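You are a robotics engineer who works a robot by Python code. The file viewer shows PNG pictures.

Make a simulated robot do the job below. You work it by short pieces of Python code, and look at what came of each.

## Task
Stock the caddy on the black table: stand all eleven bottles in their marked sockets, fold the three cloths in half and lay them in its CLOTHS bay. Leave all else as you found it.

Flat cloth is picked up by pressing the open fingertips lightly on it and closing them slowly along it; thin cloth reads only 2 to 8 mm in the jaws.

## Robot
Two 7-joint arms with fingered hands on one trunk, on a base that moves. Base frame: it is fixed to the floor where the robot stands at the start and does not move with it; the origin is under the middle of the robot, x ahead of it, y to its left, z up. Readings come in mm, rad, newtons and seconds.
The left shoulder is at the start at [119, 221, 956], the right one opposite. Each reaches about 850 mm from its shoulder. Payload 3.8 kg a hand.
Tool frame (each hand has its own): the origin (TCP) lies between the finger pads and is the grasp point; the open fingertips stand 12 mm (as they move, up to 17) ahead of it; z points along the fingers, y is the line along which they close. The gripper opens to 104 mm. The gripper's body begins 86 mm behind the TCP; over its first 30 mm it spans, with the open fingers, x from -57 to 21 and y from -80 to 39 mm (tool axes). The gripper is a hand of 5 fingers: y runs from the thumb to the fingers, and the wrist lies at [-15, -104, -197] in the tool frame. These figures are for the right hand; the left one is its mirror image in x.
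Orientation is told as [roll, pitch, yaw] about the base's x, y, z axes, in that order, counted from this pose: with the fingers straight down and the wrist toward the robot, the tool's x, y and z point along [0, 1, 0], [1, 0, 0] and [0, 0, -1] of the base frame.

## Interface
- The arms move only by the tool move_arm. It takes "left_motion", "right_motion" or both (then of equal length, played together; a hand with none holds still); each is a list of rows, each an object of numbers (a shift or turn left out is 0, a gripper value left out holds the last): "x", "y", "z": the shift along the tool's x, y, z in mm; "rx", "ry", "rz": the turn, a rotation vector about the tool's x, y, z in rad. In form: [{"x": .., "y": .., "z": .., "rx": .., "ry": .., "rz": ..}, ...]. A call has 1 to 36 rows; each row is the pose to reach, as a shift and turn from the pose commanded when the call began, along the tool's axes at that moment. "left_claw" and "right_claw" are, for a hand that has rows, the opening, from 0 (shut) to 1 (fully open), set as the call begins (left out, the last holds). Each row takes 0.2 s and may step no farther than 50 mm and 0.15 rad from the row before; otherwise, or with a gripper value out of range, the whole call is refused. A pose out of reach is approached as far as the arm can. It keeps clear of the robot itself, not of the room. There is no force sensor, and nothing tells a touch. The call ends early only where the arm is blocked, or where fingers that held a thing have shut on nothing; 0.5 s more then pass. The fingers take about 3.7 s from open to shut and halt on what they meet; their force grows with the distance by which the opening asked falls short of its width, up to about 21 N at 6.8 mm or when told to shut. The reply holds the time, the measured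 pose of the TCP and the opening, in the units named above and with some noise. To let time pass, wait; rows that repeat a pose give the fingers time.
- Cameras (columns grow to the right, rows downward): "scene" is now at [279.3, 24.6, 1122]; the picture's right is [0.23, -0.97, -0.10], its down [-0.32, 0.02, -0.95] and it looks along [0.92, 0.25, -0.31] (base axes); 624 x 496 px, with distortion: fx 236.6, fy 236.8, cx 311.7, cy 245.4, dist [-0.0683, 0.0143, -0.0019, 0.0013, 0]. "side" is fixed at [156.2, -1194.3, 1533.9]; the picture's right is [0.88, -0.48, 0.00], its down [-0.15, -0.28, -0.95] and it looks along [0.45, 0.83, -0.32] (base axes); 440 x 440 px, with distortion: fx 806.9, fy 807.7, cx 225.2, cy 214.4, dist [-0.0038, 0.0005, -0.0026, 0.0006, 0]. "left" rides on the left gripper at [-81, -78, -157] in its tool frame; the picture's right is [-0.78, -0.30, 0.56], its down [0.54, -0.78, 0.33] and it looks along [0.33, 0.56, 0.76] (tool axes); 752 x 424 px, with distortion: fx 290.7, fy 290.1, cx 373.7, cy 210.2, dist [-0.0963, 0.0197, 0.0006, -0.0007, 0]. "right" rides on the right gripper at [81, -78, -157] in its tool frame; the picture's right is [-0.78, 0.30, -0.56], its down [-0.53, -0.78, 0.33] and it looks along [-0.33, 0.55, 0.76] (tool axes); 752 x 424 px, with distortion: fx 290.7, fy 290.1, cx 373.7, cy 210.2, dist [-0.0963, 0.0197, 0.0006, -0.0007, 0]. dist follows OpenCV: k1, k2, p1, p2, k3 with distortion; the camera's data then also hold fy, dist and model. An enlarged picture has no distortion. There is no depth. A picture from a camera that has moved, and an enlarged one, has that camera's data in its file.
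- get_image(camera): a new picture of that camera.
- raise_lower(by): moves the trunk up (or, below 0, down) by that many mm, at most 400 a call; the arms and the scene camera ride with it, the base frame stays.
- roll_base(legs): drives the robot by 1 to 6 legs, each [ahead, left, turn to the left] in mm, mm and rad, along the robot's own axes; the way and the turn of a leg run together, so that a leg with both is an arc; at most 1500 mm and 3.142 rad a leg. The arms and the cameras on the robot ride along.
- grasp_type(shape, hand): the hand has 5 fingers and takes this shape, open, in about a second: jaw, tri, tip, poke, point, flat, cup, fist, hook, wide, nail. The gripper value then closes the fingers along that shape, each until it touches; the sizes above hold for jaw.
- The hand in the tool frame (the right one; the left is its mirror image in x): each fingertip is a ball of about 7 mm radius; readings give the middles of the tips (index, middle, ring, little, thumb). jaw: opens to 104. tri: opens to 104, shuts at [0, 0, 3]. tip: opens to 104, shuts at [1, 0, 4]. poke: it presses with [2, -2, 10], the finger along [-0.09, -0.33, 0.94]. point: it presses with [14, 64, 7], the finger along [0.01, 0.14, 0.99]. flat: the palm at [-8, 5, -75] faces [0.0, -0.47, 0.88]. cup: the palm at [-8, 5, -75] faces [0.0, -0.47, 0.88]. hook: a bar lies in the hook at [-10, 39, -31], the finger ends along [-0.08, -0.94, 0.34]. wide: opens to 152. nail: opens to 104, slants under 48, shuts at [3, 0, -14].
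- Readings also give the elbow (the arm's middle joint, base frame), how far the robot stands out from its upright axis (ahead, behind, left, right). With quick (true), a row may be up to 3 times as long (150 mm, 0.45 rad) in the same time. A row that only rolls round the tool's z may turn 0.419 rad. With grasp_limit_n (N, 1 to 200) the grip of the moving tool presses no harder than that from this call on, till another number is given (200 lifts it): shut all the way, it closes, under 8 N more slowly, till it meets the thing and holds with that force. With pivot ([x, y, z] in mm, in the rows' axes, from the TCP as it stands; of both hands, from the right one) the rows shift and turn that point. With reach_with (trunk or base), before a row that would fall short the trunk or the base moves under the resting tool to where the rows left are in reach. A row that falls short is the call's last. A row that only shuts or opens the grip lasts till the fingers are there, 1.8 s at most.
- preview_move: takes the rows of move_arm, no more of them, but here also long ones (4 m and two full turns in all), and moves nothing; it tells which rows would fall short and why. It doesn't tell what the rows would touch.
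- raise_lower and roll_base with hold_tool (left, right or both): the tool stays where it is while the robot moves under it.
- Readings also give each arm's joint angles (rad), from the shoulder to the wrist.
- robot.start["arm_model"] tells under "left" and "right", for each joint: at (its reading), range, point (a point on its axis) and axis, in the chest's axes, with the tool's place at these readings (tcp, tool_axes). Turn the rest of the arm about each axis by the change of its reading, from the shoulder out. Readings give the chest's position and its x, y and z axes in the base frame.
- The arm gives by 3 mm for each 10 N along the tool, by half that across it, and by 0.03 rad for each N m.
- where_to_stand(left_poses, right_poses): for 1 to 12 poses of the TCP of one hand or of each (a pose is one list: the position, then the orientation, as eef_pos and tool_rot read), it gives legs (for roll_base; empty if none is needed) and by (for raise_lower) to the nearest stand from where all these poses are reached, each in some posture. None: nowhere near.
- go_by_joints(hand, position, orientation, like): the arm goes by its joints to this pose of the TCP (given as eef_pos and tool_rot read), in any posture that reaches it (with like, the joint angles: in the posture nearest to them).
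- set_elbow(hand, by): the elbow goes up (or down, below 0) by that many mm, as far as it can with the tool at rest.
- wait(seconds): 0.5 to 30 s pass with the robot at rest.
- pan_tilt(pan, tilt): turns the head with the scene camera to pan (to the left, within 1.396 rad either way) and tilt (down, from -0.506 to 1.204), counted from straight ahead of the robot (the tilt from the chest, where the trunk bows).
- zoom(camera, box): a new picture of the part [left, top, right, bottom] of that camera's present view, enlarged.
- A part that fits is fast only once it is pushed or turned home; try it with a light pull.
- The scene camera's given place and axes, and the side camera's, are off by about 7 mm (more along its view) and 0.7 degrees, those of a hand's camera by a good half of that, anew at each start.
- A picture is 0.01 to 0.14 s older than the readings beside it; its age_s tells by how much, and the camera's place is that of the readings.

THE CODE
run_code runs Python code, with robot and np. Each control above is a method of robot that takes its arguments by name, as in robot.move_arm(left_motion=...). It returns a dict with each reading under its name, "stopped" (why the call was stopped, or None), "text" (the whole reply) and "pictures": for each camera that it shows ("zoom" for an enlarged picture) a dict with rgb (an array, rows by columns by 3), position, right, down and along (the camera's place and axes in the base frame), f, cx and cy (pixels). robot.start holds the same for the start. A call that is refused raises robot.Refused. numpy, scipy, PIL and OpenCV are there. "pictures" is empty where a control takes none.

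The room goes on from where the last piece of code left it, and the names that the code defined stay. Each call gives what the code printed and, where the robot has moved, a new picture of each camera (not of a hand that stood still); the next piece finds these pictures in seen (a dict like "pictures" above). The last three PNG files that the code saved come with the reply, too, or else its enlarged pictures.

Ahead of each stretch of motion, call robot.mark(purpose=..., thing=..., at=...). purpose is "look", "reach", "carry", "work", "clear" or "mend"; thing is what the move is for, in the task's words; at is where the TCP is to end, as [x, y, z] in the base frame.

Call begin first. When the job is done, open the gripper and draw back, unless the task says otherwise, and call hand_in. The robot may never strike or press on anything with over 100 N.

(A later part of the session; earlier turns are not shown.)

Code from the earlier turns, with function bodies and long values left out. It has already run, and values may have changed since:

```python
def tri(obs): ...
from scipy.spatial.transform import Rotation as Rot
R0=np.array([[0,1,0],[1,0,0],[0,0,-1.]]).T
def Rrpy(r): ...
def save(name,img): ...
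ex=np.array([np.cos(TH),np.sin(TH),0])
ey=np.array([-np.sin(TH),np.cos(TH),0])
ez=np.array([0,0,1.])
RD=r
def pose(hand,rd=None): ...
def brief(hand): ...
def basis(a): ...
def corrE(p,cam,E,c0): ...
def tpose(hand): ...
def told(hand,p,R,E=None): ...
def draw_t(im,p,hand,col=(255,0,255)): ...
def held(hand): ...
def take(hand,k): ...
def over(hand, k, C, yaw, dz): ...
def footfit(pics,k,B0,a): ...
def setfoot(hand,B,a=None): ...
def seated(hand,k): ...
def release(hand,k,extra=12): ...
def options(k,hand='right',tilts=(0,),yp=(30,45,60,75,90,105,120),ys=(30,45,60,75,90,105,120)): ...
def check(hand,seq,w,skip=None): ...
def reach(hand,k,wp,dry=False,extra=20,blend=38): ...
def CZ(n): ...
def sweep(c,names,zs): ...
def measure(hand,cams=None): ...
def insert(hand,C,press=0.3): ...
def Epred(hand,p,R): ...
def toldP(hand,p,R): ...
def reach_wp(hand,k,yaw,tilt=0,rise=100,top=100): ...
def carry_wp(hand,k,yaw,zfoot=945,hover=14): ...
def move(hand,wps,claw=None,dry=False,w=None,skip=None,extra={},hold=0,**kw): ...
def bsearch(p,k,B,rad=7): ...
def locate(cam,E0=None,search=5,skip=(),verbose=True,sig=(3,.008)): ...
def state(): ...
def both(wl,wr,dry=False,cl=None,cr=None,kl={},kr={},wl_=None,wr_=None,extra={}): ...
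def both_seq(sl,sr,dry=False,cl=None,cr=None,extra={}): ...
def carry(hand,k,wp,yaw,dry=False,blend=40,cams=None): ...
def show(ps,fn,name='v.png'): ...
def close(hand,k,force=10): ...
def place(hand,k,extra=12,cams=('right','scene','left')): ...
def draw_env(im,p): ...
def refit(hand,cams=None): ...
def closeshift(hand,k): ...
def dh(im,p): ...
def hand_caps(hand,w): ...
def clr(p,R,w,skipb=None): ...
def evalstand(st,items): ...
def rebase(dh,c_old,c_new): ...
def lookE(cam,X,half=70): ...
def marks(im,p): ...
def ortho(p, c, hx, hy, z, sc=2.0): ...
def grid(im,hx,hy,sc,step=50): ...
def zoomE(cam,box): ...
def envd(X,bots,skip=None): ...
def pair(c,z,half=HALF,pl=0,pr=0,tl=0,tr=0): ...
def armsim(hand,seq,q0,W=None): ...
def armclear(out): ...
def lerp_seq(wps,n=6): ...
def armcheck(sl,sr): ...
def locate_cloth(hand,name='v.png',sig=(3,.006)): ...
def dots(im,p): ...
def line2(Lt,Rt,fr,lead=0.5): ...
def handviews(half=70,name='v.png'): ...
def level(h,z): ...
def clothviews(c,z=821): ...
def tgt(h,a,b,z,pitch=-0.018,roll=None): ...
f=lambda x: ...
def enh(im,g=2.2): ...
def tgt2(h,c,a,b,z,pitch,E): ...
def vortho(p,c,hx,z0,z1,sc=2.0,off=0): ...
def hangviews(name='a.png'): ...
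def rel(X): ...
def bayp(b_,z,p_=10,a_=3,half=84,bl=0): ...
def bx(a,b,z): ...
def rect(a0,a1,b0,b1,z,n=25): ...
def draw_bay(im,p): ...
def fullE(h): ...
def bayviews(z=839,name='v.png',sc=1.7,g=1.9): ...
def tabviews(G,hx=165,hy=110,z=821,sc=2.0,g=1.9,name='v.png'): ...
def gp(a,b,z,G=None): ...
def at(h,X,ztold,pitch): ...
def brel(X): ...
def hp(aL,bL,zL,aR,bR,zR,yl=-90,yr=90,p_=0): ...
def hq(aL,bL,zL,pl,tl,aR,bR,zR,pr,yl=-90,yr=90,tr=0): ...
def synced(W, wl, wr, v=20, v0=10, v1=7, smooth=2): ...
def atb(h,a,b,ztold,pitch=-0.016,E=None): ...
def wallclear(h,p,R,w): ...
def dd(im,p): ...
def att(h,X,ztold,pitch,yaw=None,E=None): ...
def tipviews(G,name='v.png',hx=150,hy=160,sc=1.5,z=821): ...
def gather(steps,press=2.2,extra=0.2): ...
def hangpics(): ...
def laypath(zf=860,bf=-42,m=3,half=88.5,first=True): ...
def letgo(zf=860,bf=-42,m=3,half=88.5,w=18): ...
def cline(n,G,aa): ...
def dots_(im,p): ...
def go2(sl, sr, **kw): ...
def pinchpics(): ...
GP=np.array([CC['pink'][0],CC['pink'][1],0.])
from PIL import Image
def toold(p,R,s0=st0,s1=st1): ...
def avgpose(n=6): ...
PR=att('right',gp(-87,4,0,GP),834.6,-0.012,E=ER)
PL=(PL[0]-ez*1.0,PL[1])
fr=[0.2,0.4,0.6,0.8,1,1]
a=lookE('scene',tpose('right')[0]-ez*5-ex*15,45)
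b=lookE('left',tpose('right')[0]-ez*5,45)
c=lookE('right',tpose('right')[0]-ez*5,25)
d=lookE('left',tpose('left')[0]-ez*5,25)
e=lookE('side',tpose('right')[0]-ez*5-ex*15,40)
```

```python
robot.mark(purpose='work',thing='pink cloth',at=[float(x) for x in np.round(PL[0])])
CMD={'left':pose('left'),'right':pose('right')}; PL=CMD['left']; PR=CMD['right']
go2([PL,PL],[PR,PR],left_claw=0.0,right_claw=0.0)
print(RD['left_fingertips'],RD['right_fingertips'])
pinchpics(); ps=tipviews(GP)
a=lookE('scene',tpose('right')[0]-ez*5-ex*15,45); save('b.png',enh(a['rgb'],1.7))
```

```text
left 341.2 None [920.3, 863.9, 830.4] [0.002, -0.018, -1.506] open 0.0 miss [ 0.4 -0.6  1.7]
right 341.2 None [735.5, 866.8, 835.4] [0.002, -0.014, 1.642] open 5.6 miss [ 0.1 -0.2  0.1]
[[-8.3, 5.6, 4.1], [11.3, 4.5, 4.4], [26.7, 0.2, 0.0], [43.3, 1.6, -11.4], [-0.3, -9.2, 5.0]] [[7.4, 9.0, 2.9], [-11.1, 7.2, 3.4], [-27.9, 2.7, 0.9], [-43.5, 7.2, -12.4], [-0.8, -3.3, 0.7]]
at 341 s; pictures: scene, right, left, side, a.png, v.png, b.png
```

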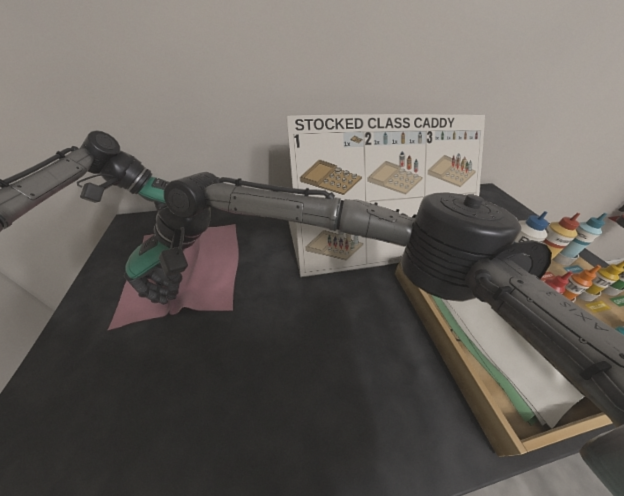

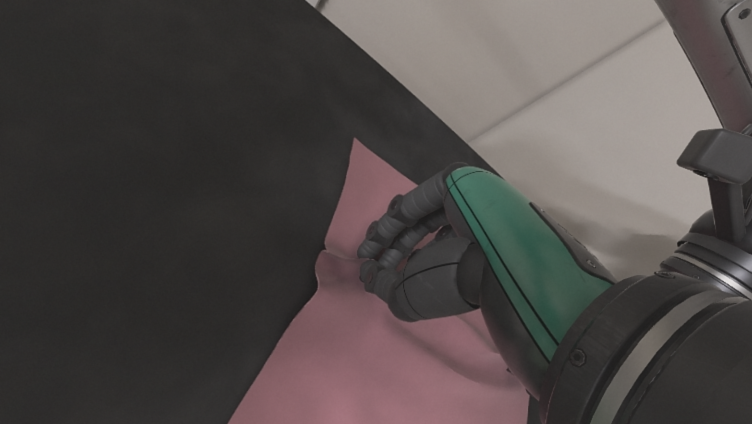

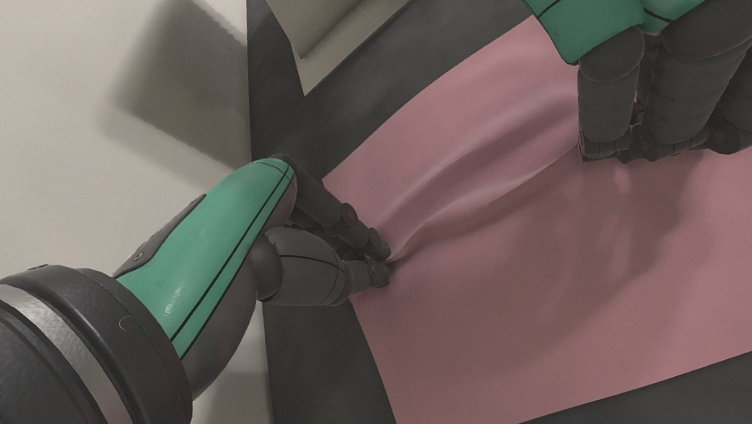

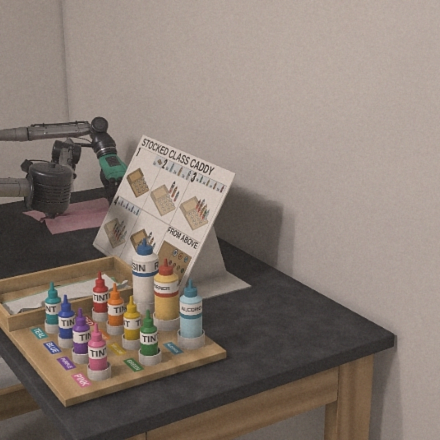

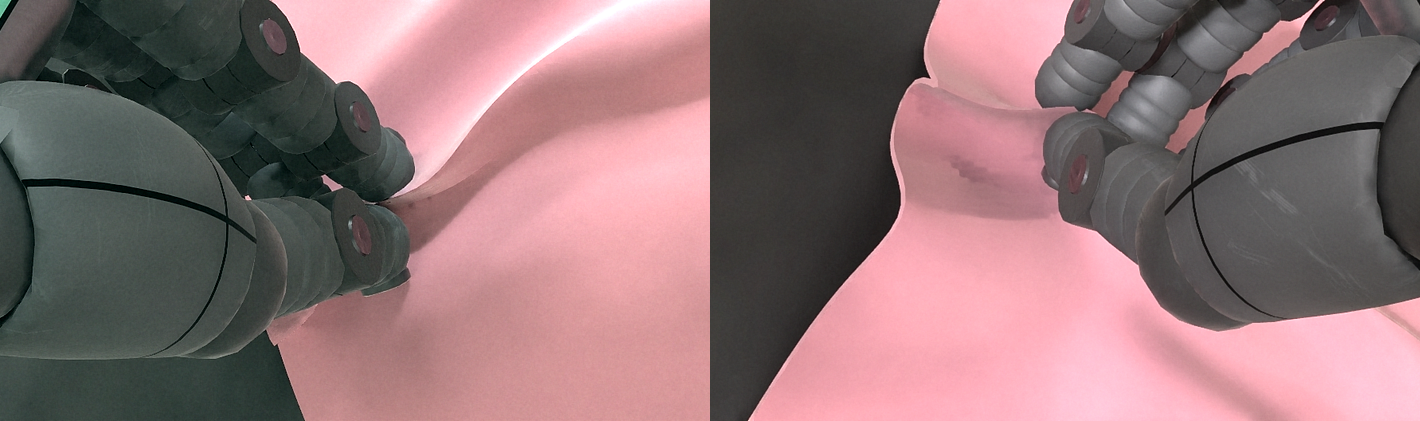

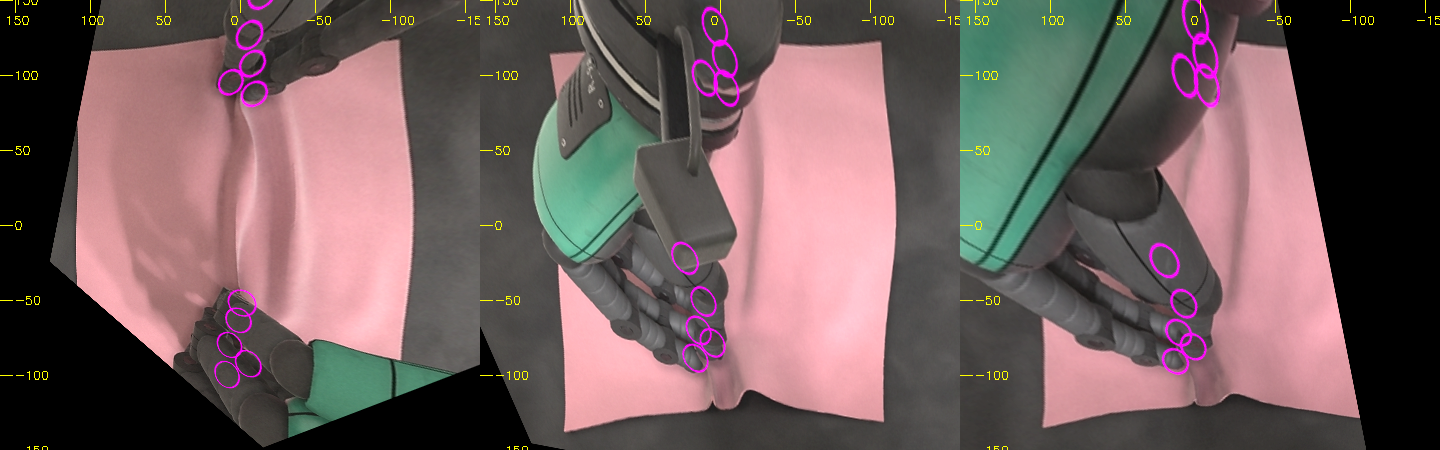

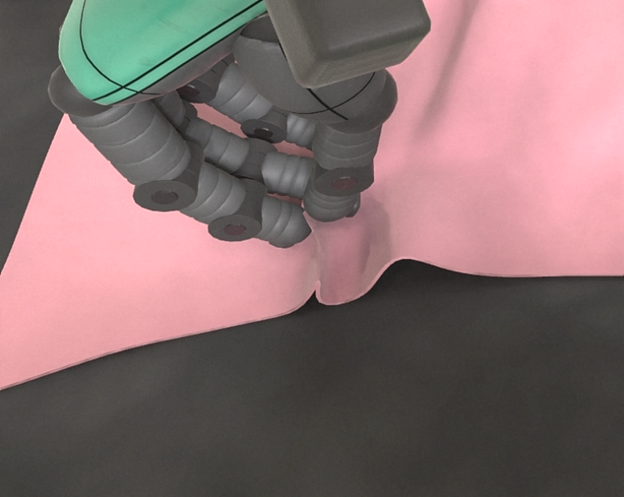

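```python
robot.mark(purpose='work',thing='pink cloth',at=[float(x) for x in np.round(PL[0]+ez*30)])
zs=[5,12,21,30]
go2([(PL[0]+ez*z,PL[1]) for z in zs],[(PR[0]+ez*z,PR[1]) for z in zs])
print(RD['left_fingertips'],RD['right_fingertips'])
pinchpics(); ps=tipviews(GP)
a=lookE('scene',tpose('right')[0]-ez*15-ex*15,70); save('b.png',enh(a['rgb'],1.7))
```

```text
left 342.5 None [920.6, 864.7, 858.4] [0.0, -0.016, -1.506] open 0.0 miss [ 0.7  0.2 -0.3]
right 342.5 None [734.9, 867.1, 865.2] [0.002, -0.012, 1.644] open 5.6 miss [-0.5  0.1 -0.1]
[[-8.3, 5.6, 4.1], [11.3, 4.5, 4.4], [26.7, 0.2, 0.0], [43.3, 1.6, -11.4], [-0.1, -7.2, 5.2]] [[7.4, 9.0, 2.9], [-11.1, 7.2, 3.4], [-27.9, 2.7, 0.9], [-43.5, 7.2, -12.4], [-0.8, -3.3, 0.7]]
at 343 s; pictures: scene, right, left, side, a.png, v.png, b.png
```

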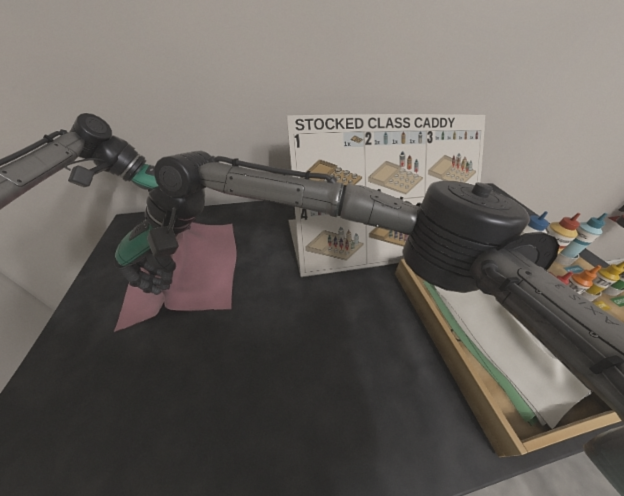

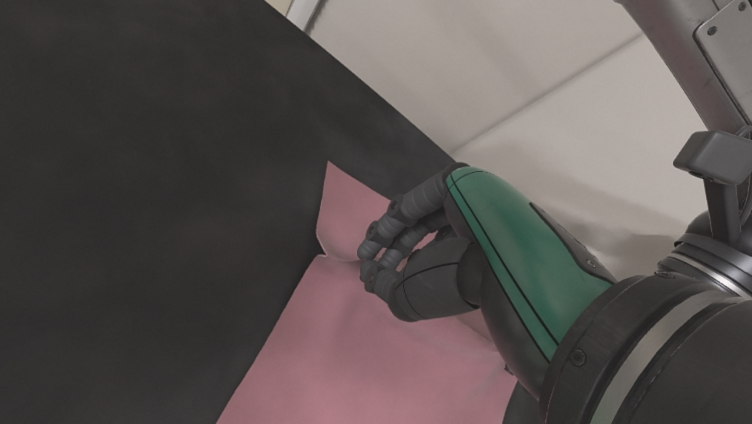

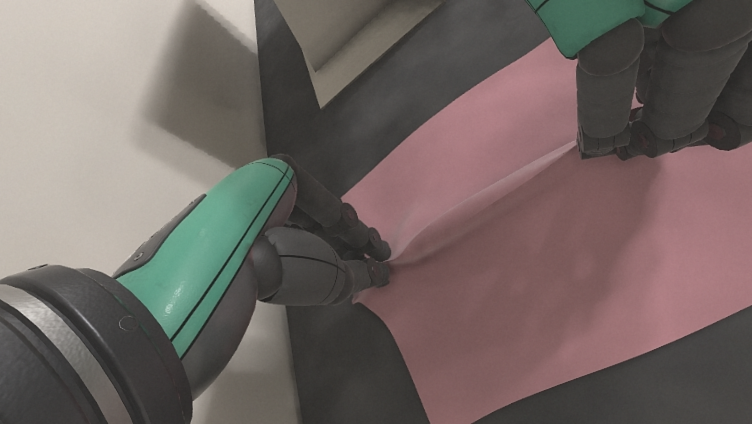

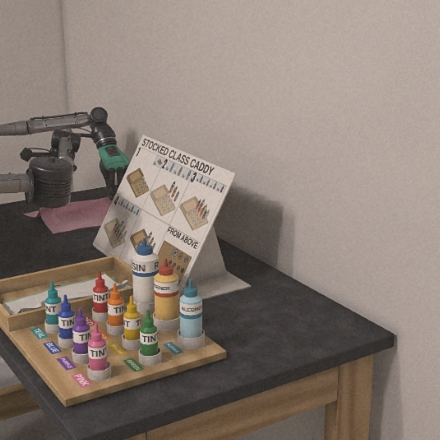

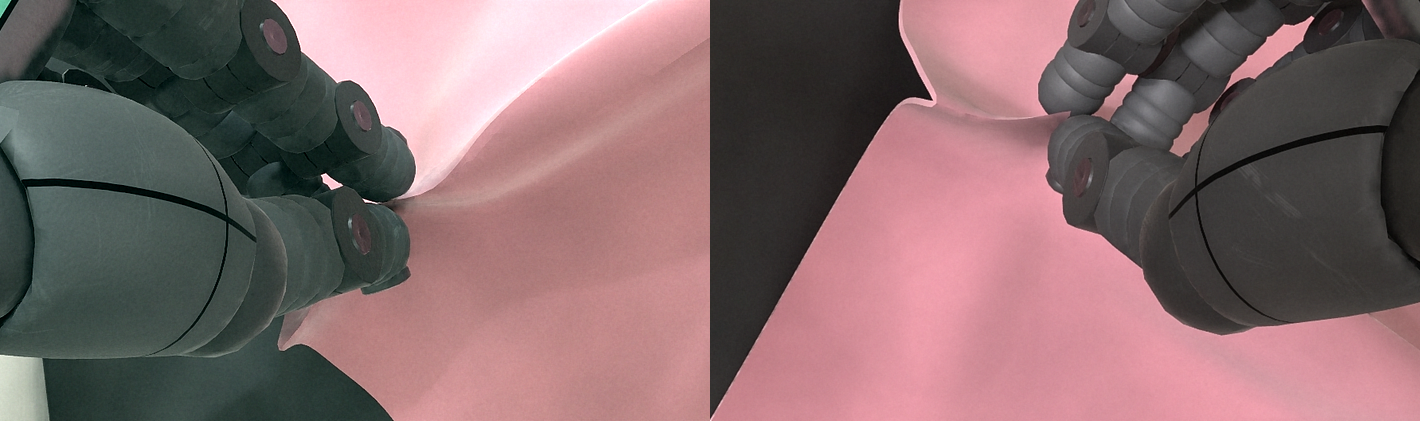

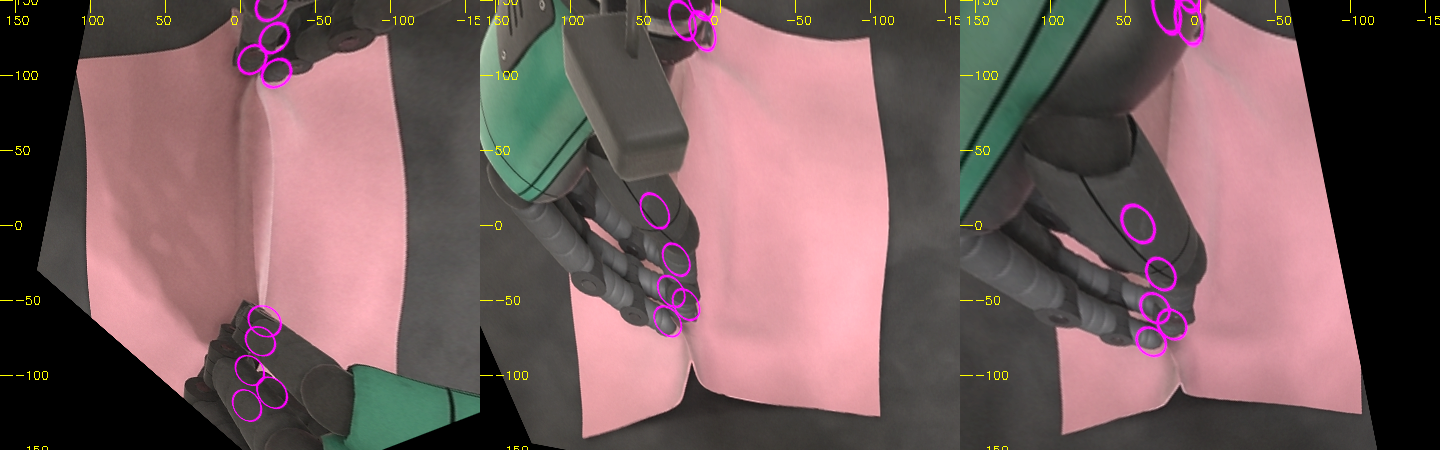

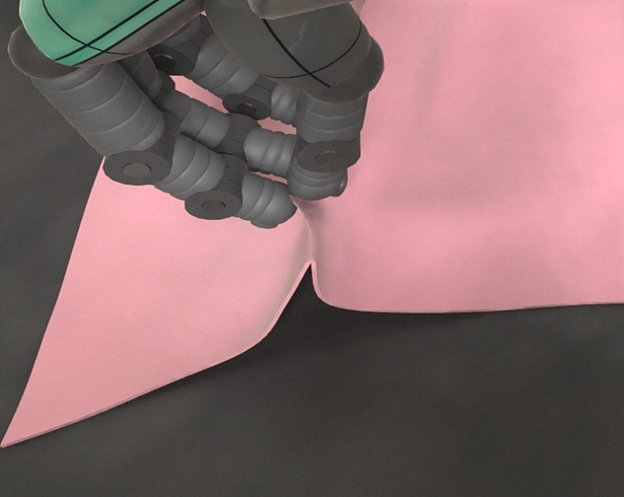

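```python
X=gp(-125,0,835,GP)
A=lookE('scene',X,130); B=lookE('right',X,130); C=lookE('side',X,130)
save('a.png',enh(A['rgb'],1.7)); save('b.png',enh(B['rgb'],1.7)); save('c.png',np.array(Image.fromarray(enh(C['rgb'],1.7)).resize((880,880),Image.LANCZOS)))
```

```text
at 343 s; pictures: a.png, b.png, c.png
```

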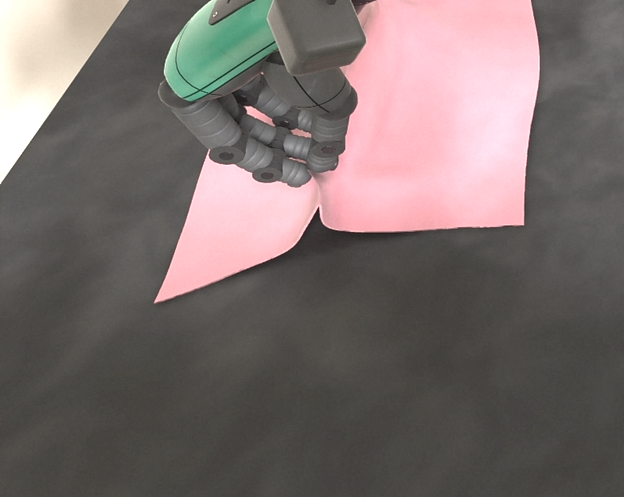

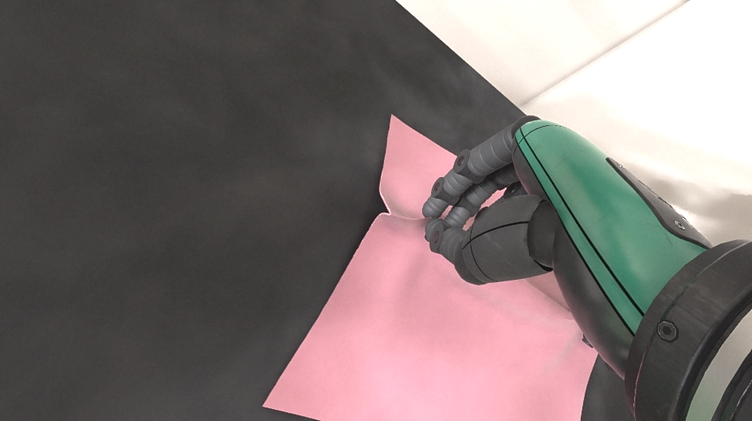

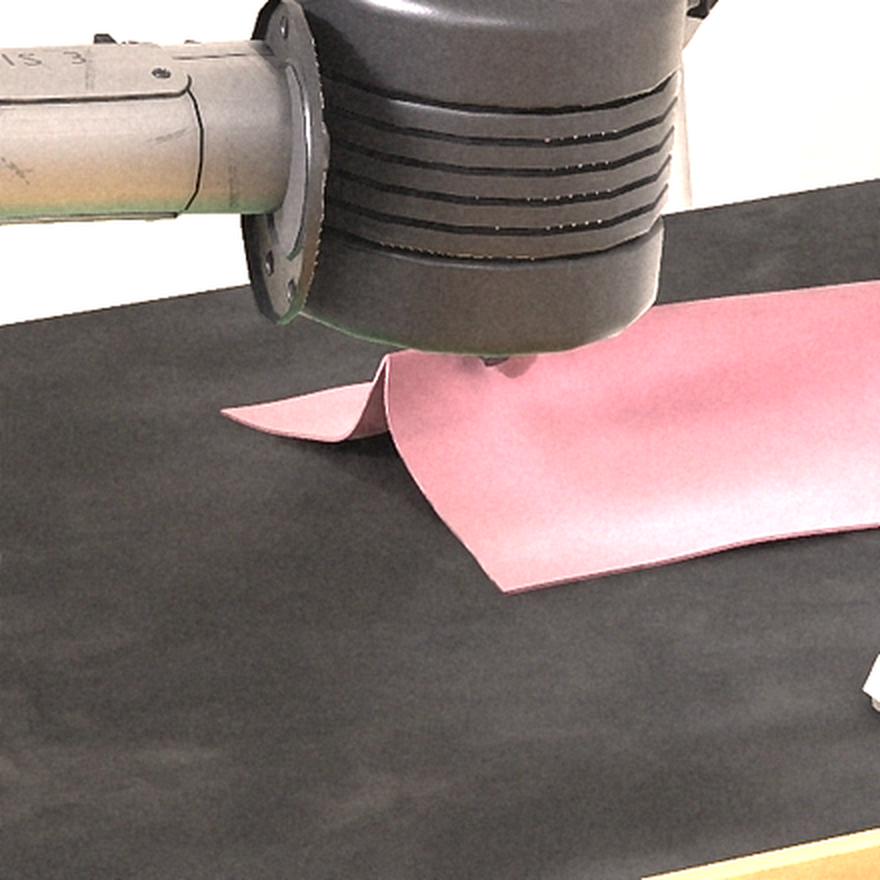

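```python
Mx=np.stack([ex,ey,ez],1)
def rg(X): return np.round((X-GP)@Mx,1)
for nm,oa,ob,oc in [('Lcorner',(155,303),(391.5,114.5),(221,411)),('apex',(318.5,206),(389,214),(386,357)),('Rcorner',(524,225),(262,406),(505,592))]:
    X,e=tri([(A,*oa),(B,*ob),(C,oc[0]/2,oc[1]/2)]); print(nm,rg(X),e, rg(tri([(A,*oa),(B,*ob)])[0]))
def curve(Pa,Pb,A,B,n=40):
    def dens(P,n):
        P=np.array(P,float); s=np.r_[0,np.cumsum(np.linalg.norm(np.diff(P,axis=0),axis=1))]; t=np.linspace(0,s[-1],n); return np.stack([np.interp(t,s,P[:,0]),np.interp(t,s,P[:,1])],1)
    a=dens(Pa,n); b=dens(Pb,200); out=[]
    for i,u in enumerate(a):
        best=min(((tri([(A,*u),(B,*v)]),j) for j,v in enumerate(b) if abs(j/199-i/(n-1))<0.35),key=lambda t:sum(t[0][1])+2*abs(t[1]/199-i/(n-1))); out.append(best[0][0])
    return np.array(out)
Lf=curve([(318.5,206),(310,222),(300,240),(292,250),(275,258),(220,279),(155,303)],np.array([(386,357),(378,380),(366,410),(352,432),(338,442),(300,438),(260,428),(221,411)])/2,A,C,12)
Rf=curve([(318.5,206),(319.5,218),(323,227),(335,231),(380,232),(450,229),(524,225)],np.array([(386,357),(386,400),(391,435),(408,470),(445,520),(505,592)])/2,A,C,12)
for P in(Lf,Rf): print(rg(P)); print(np.linalg.norm(np.diff(P,axis=0),axis=1).sum())
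```

```text
Lcorner [-139.6   93.2  819. ] [0.8, 0.9, 0.6] [-138.2   95.7  815.5]
apex [-119.3   -2.9  859.6] [1.2, 1.7, 0.5] [-116.5   -0.6  854.5]
Rcorner [-126.  -107.1  819.5] [1.1, 0.9, 0.2] [-126.  -107.1  819.2]
[[-119.7   -1.8  858.9]
 [-121.     6.9  846.7]
 [-123.2   15.3  835.6]
 [-125.9   23.9  827.9]
 [-127.2   33.5  824.8]
 [-128.5   42.9  822.8]
 [-129.8   52.2  820.9]
 [-131.9   60.7  820.1]
 [-133.7   69.3  819.2]
 [-135.9   77.3  819. ]
 [-138.8   84.3  820. ]
 [-140.6   92.2  819.7]]
112.07563334995832
[[-119.3   -1.5  858.2]
 [-117.6    4.9  836.5]
 [-116.4   -1.5  826.6]
 [-116.4  -11.6  823. ]
 [-114.4  -20.8  817. ]
 [-117.   -33.5  818.5]
 [-122.8  -47.9  824.8]
 [-127.   -61.2  828.9]
 [-126.6  -72.1  826.2]
 [-128.5  -84.2  827. ]
 [-126.1  -94.7  821.3]
 [-127.9 -107.   821.9]]
148.83064895999135
at 343 s; pictures: none, as the robot has not moved
```

```python
L0=CMD['left']; R0c=CMD['right']
tgt=R0c[0]+ey*11+ex*2; tgt[2]=837.5
robot.mark(purpose='mend',thing='pink cloth',at=[float(x) for x in np.round(tgt)])
fr=[(0.4,0.25),(0.75,0.55),(0.95,0.85),(1,1)]
sr=[(R0c[0]+(tgt-R0c[0])*np.array([u,u,t]),R0c[1]) for u,t in fr]
sl=[(L0[0]-ez*10*t,L0[1]) for u,t in fr]
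go2(sl,sr)
pinchpics(); ps=tipviews(GP)
a=lookE('scene',tpose('right')[0]-ez*10-ex*15,90); save('b.png',enh(a['rgb'],1.7))
```

```text
left 343.9 None [919.8, 864.6, 848.1] [0.0, -0.016, -1.506] open 0.0 miss [-0.1  0.1 -0.6]
right 343.9 None [736.6, 878.3, 837.2] [0.002, -0.012, 1.642] open 5.6 miss [-0.1  0.2 -0.3]
at 344 s; pictures: scene, right, left, side, a.png, v.png, b.png
```

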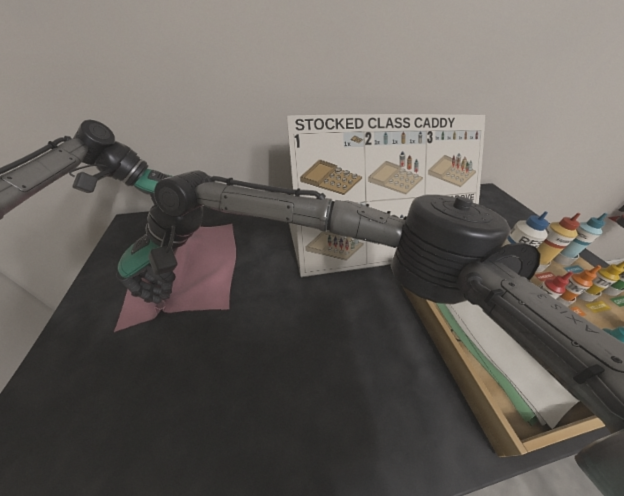

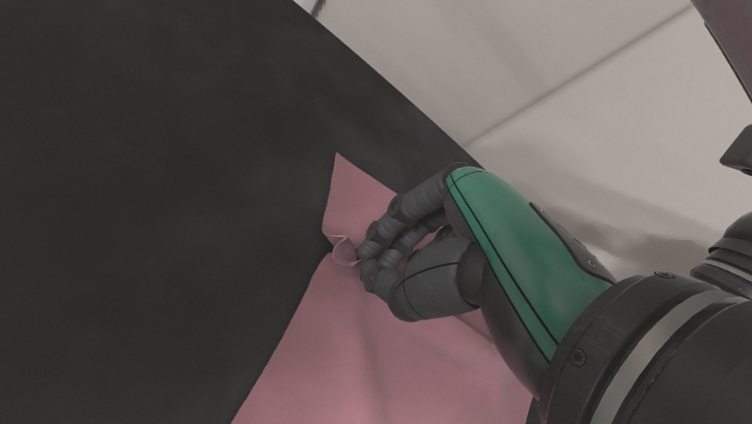

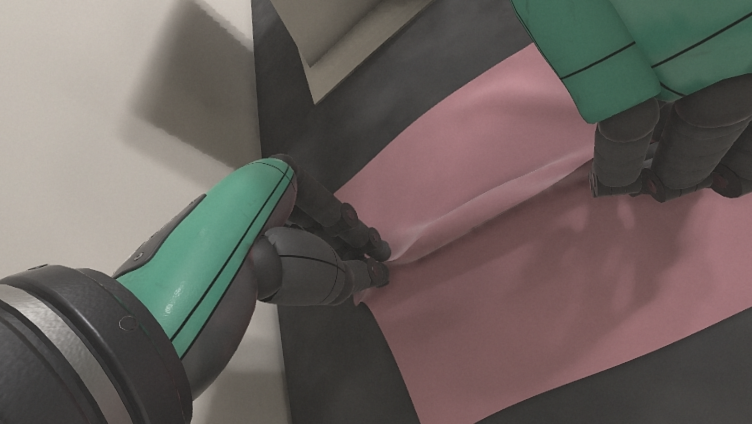

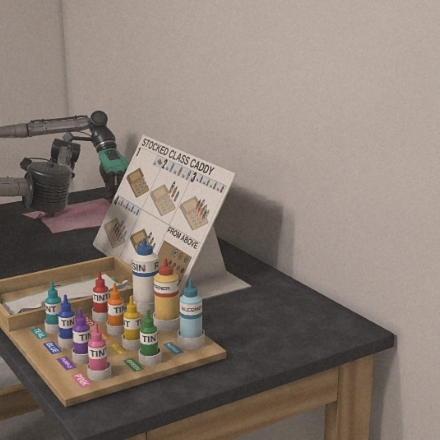

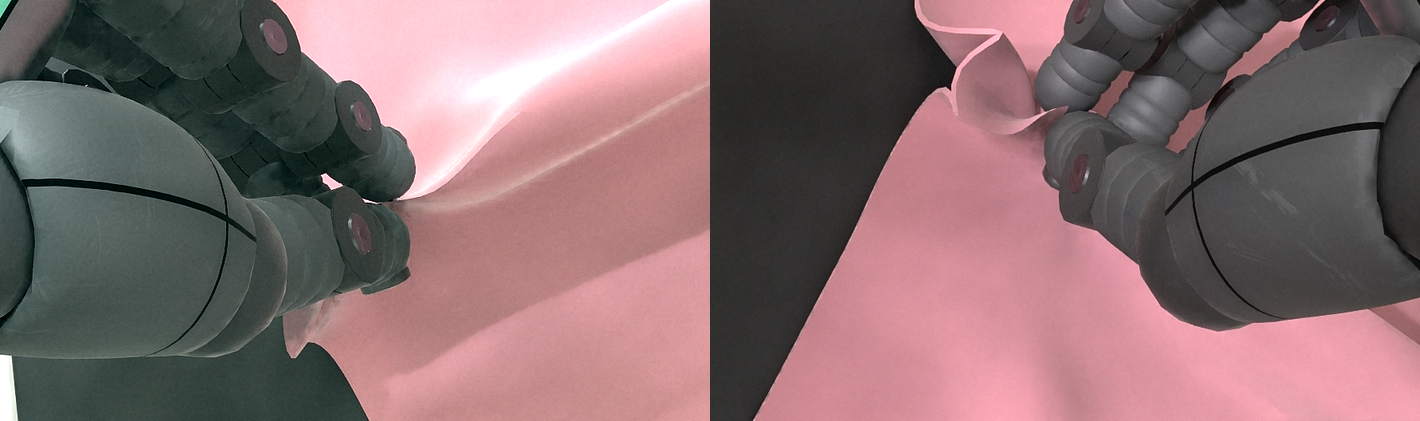

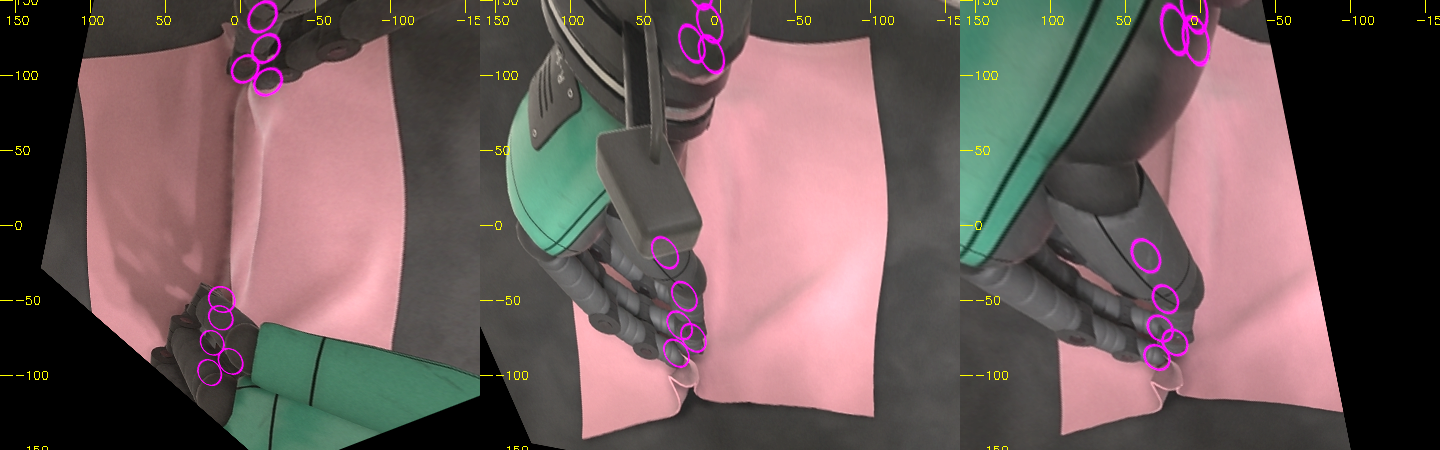

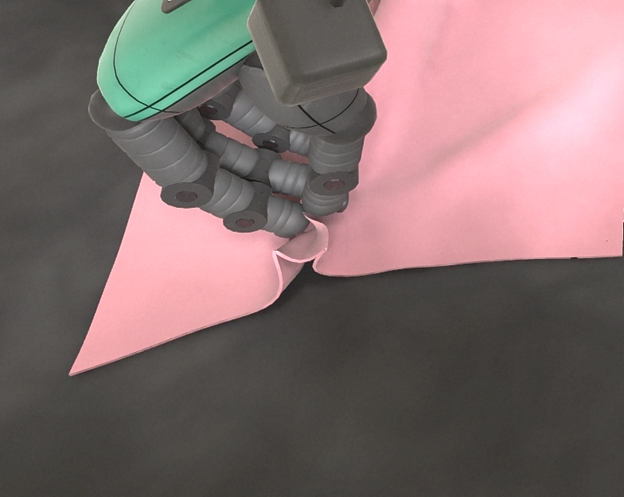

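```python
L0=CMD['left']; R0c=CMD['right']
tgt=R0c[0]-ey*23; tgt[2]=837.8
robot.mark(purpose='mend',thing='pink cloth',at=[float(x) for x in np.round(tgt)])
fr=[0.22,0.5,0.78,1]
go2([L0]*4,[(R0c[0]+(tgt-R0c[0])*t,R0c[1]) for t in fr])
pinchpics(); ps=tipviews(GP)
a=lookE('scene',tpose('right')[0]-ez*10-ex*15,90); save('b.png',enh(a['rgb'],1.7))
```

```text
left 345.2 None [920.1, 864.5, 848.6] [0.0, -0.015, -1.508] open 0.0 miss [ 0.2  0.  -0.1]
right 345.2 None [738.1, 854.7, 837.4] [0.0, -0.012, 1.642] open 5.6 miss [-0.1 -0.4 -0.4]
at 345 s; pictures: scene, right, side, a.png, v.png, b.png
```

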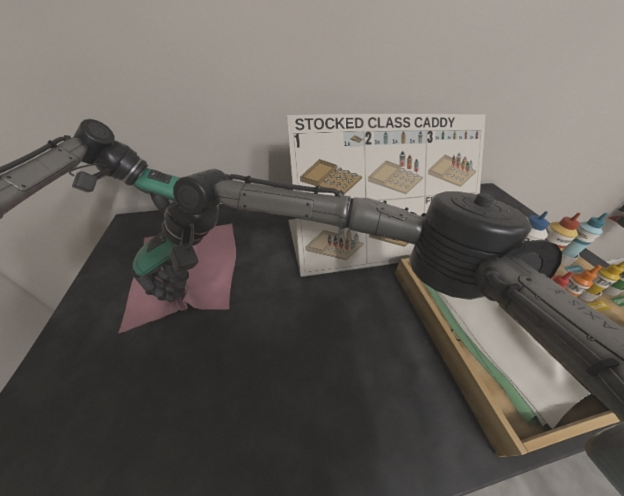

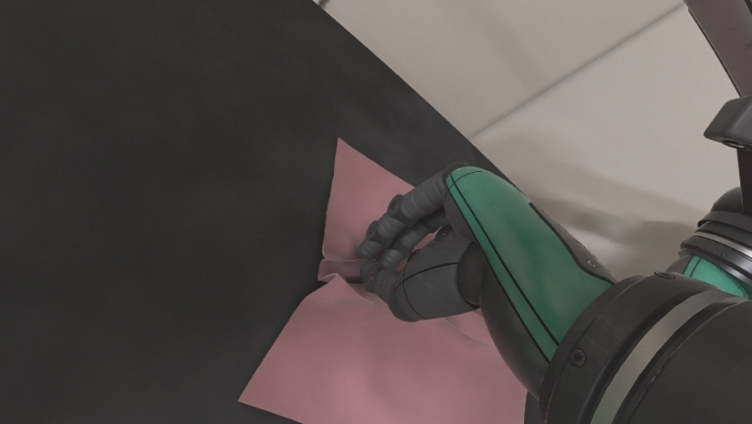

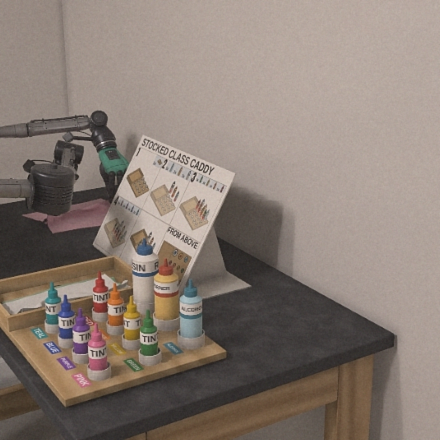

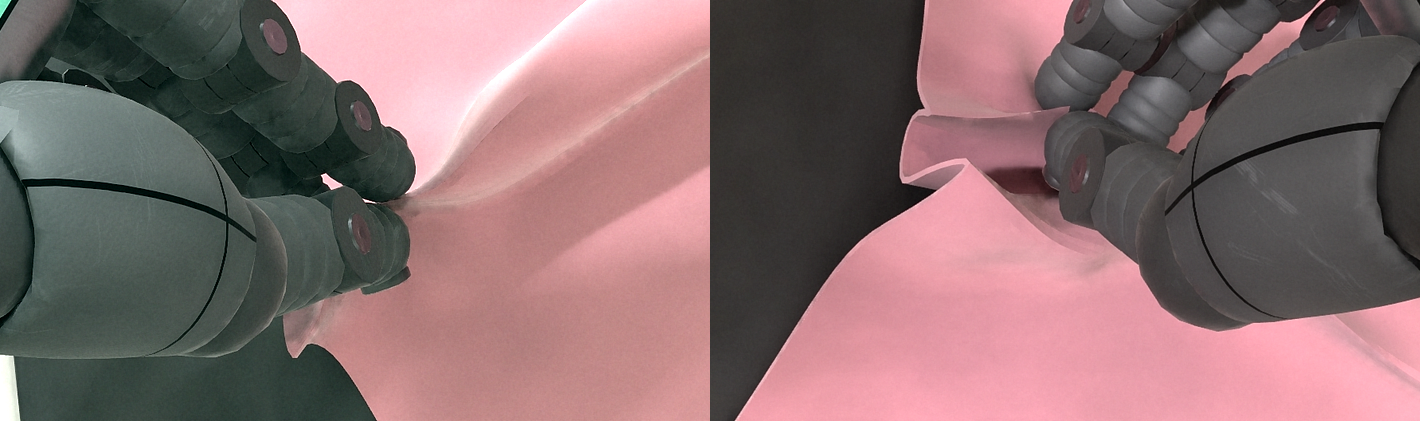

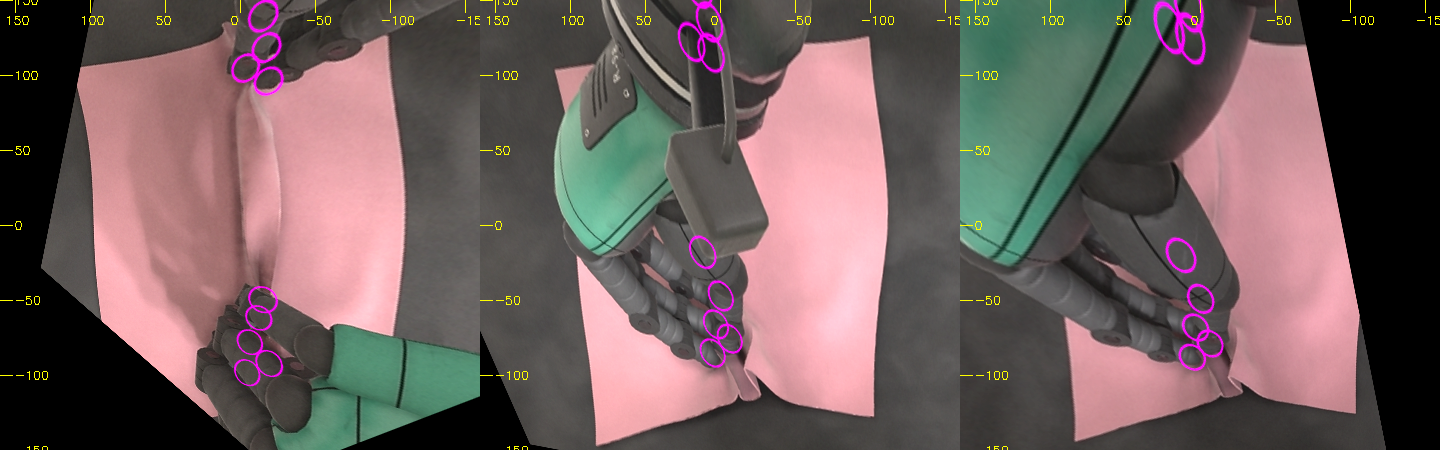

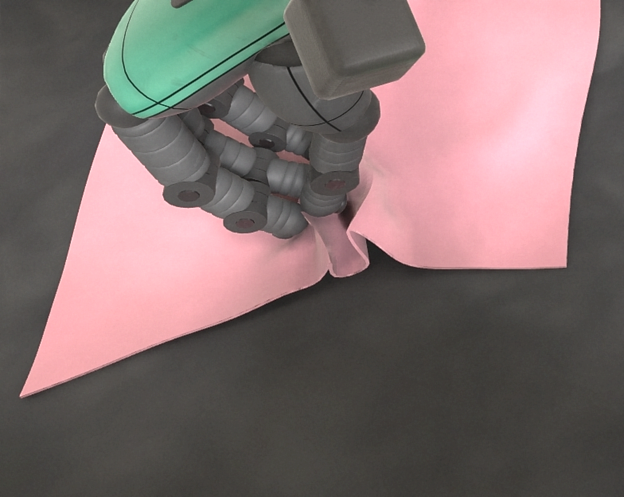

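```python
L0=CMD['left']; R0c=CMD['right']
rpy=Rot.from_matrix(R0c[1]@R0.T).as_euler('xyz'); print(rpy)
def Rp(th): return Rrpy([rpy[0],-0.012+th,rpy[2]])
p1=R0c[0].copy(); p1[2]=836.8; p2=R0c[0].copy(); p2[2]=835.4
robot.mark(purpose='mend',thing='pink cloth',at=[float(x) for x in np.round(p2)])
go2([L0]*2,[(p1,Rp(0.09)),(p2,Rp(0.15))]); print(RD['right_fingertips'])
a=lookE('scene',tpose('right')[0]-ez*10-ex*15,60); save('b.png',enh(a['rgb'],1.7))
```

```text
[ 0.    -0.014  1.642]
left 346.1 None [920.0, 864.6, 848.5] [0.0, -0.015, -1.508] open 0.0 miss [ 0.1  0.1 -0.2]
right 346.1 None [738.1, 854.8, 835.8] [-0.002, 0.141, 1.644] open 5.6 miss [-0.1 -0.3  0.4]
[[7.4, 9.0, 2.9], [-11.6, 7.1, 3.4], [-27.9, 2.7, 0.9], [-43.5, 7.2, -12.4], [0.2, -3.4, 0.3]]
at 346 s; pictures: scene, right, side, b.png
```

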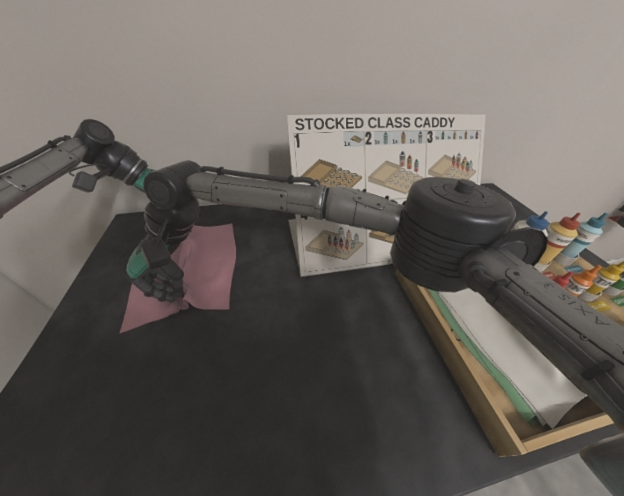

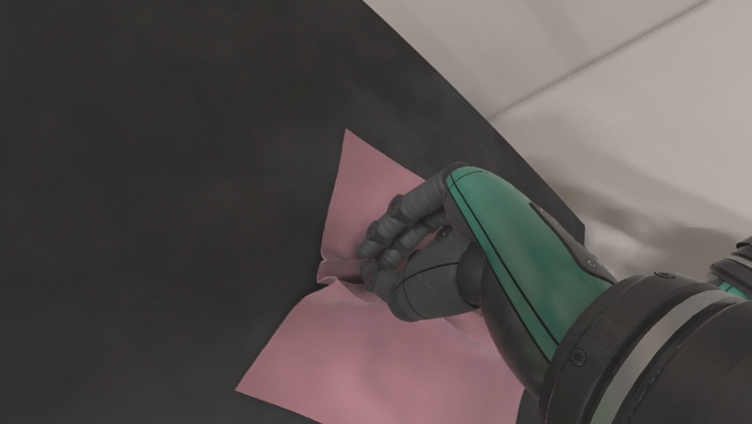

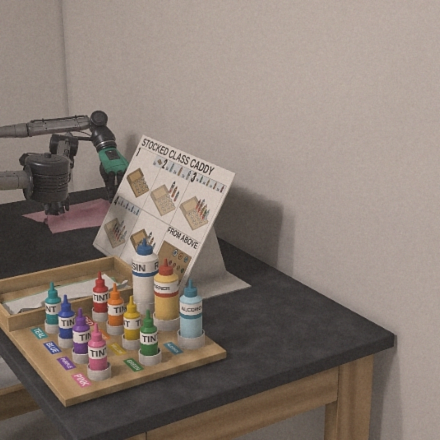

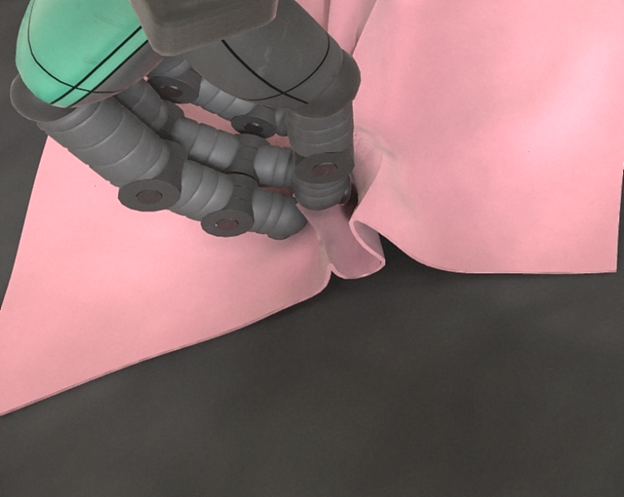

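```python
L0=CMD['left']; R0c=CMD['right']
tgt=R0c[0]+ey*17.5; tgt[2]=838.6
robot.mark(purpose='mend',thing='pink cloth',at=[float(x) for x in np.round(tgt)])
fr=[(0.18,0.08),(0.38,0.26),(0.58,0.46),(0.76,0.66),(0.9,0.85),(1,1)]
go2([L0]*6,[(R0c[0]+(tgt-R0c[0])*np.array([u,u,t]),R0c[1]) for u,t in fr],right_claw=41/104); print(RD['right_fingertips'])
pinchpics(); ps=tipviews(GP)
a=lookE('scene',tpose('right')[0]-ez*10-ex*15,70); save('b.png',enh(a['rgb'],1.7))
```

```text
left 347.9 None [920.0, 864.2, 848.6] [0.0, -0.015, -1.508] open 0.0 miss [ 0.1 -0.3 -0.1]
right 347.9 None [737.4, 872.6, 839.0] [0.0, 0.136, 1.642] open 36.3 miss [ 0.4 -0.   0.4]
[[6.8, 25.8, 4.9], [-10.9, 27.8, 4.1], [-27.5, 27.1, -0.2], [-42.9, 28.6, -12.1], [0.6, -23.5, 3.3]]
at 348 s; pictures: scene, right, side, a.png, v.png, b.png
```

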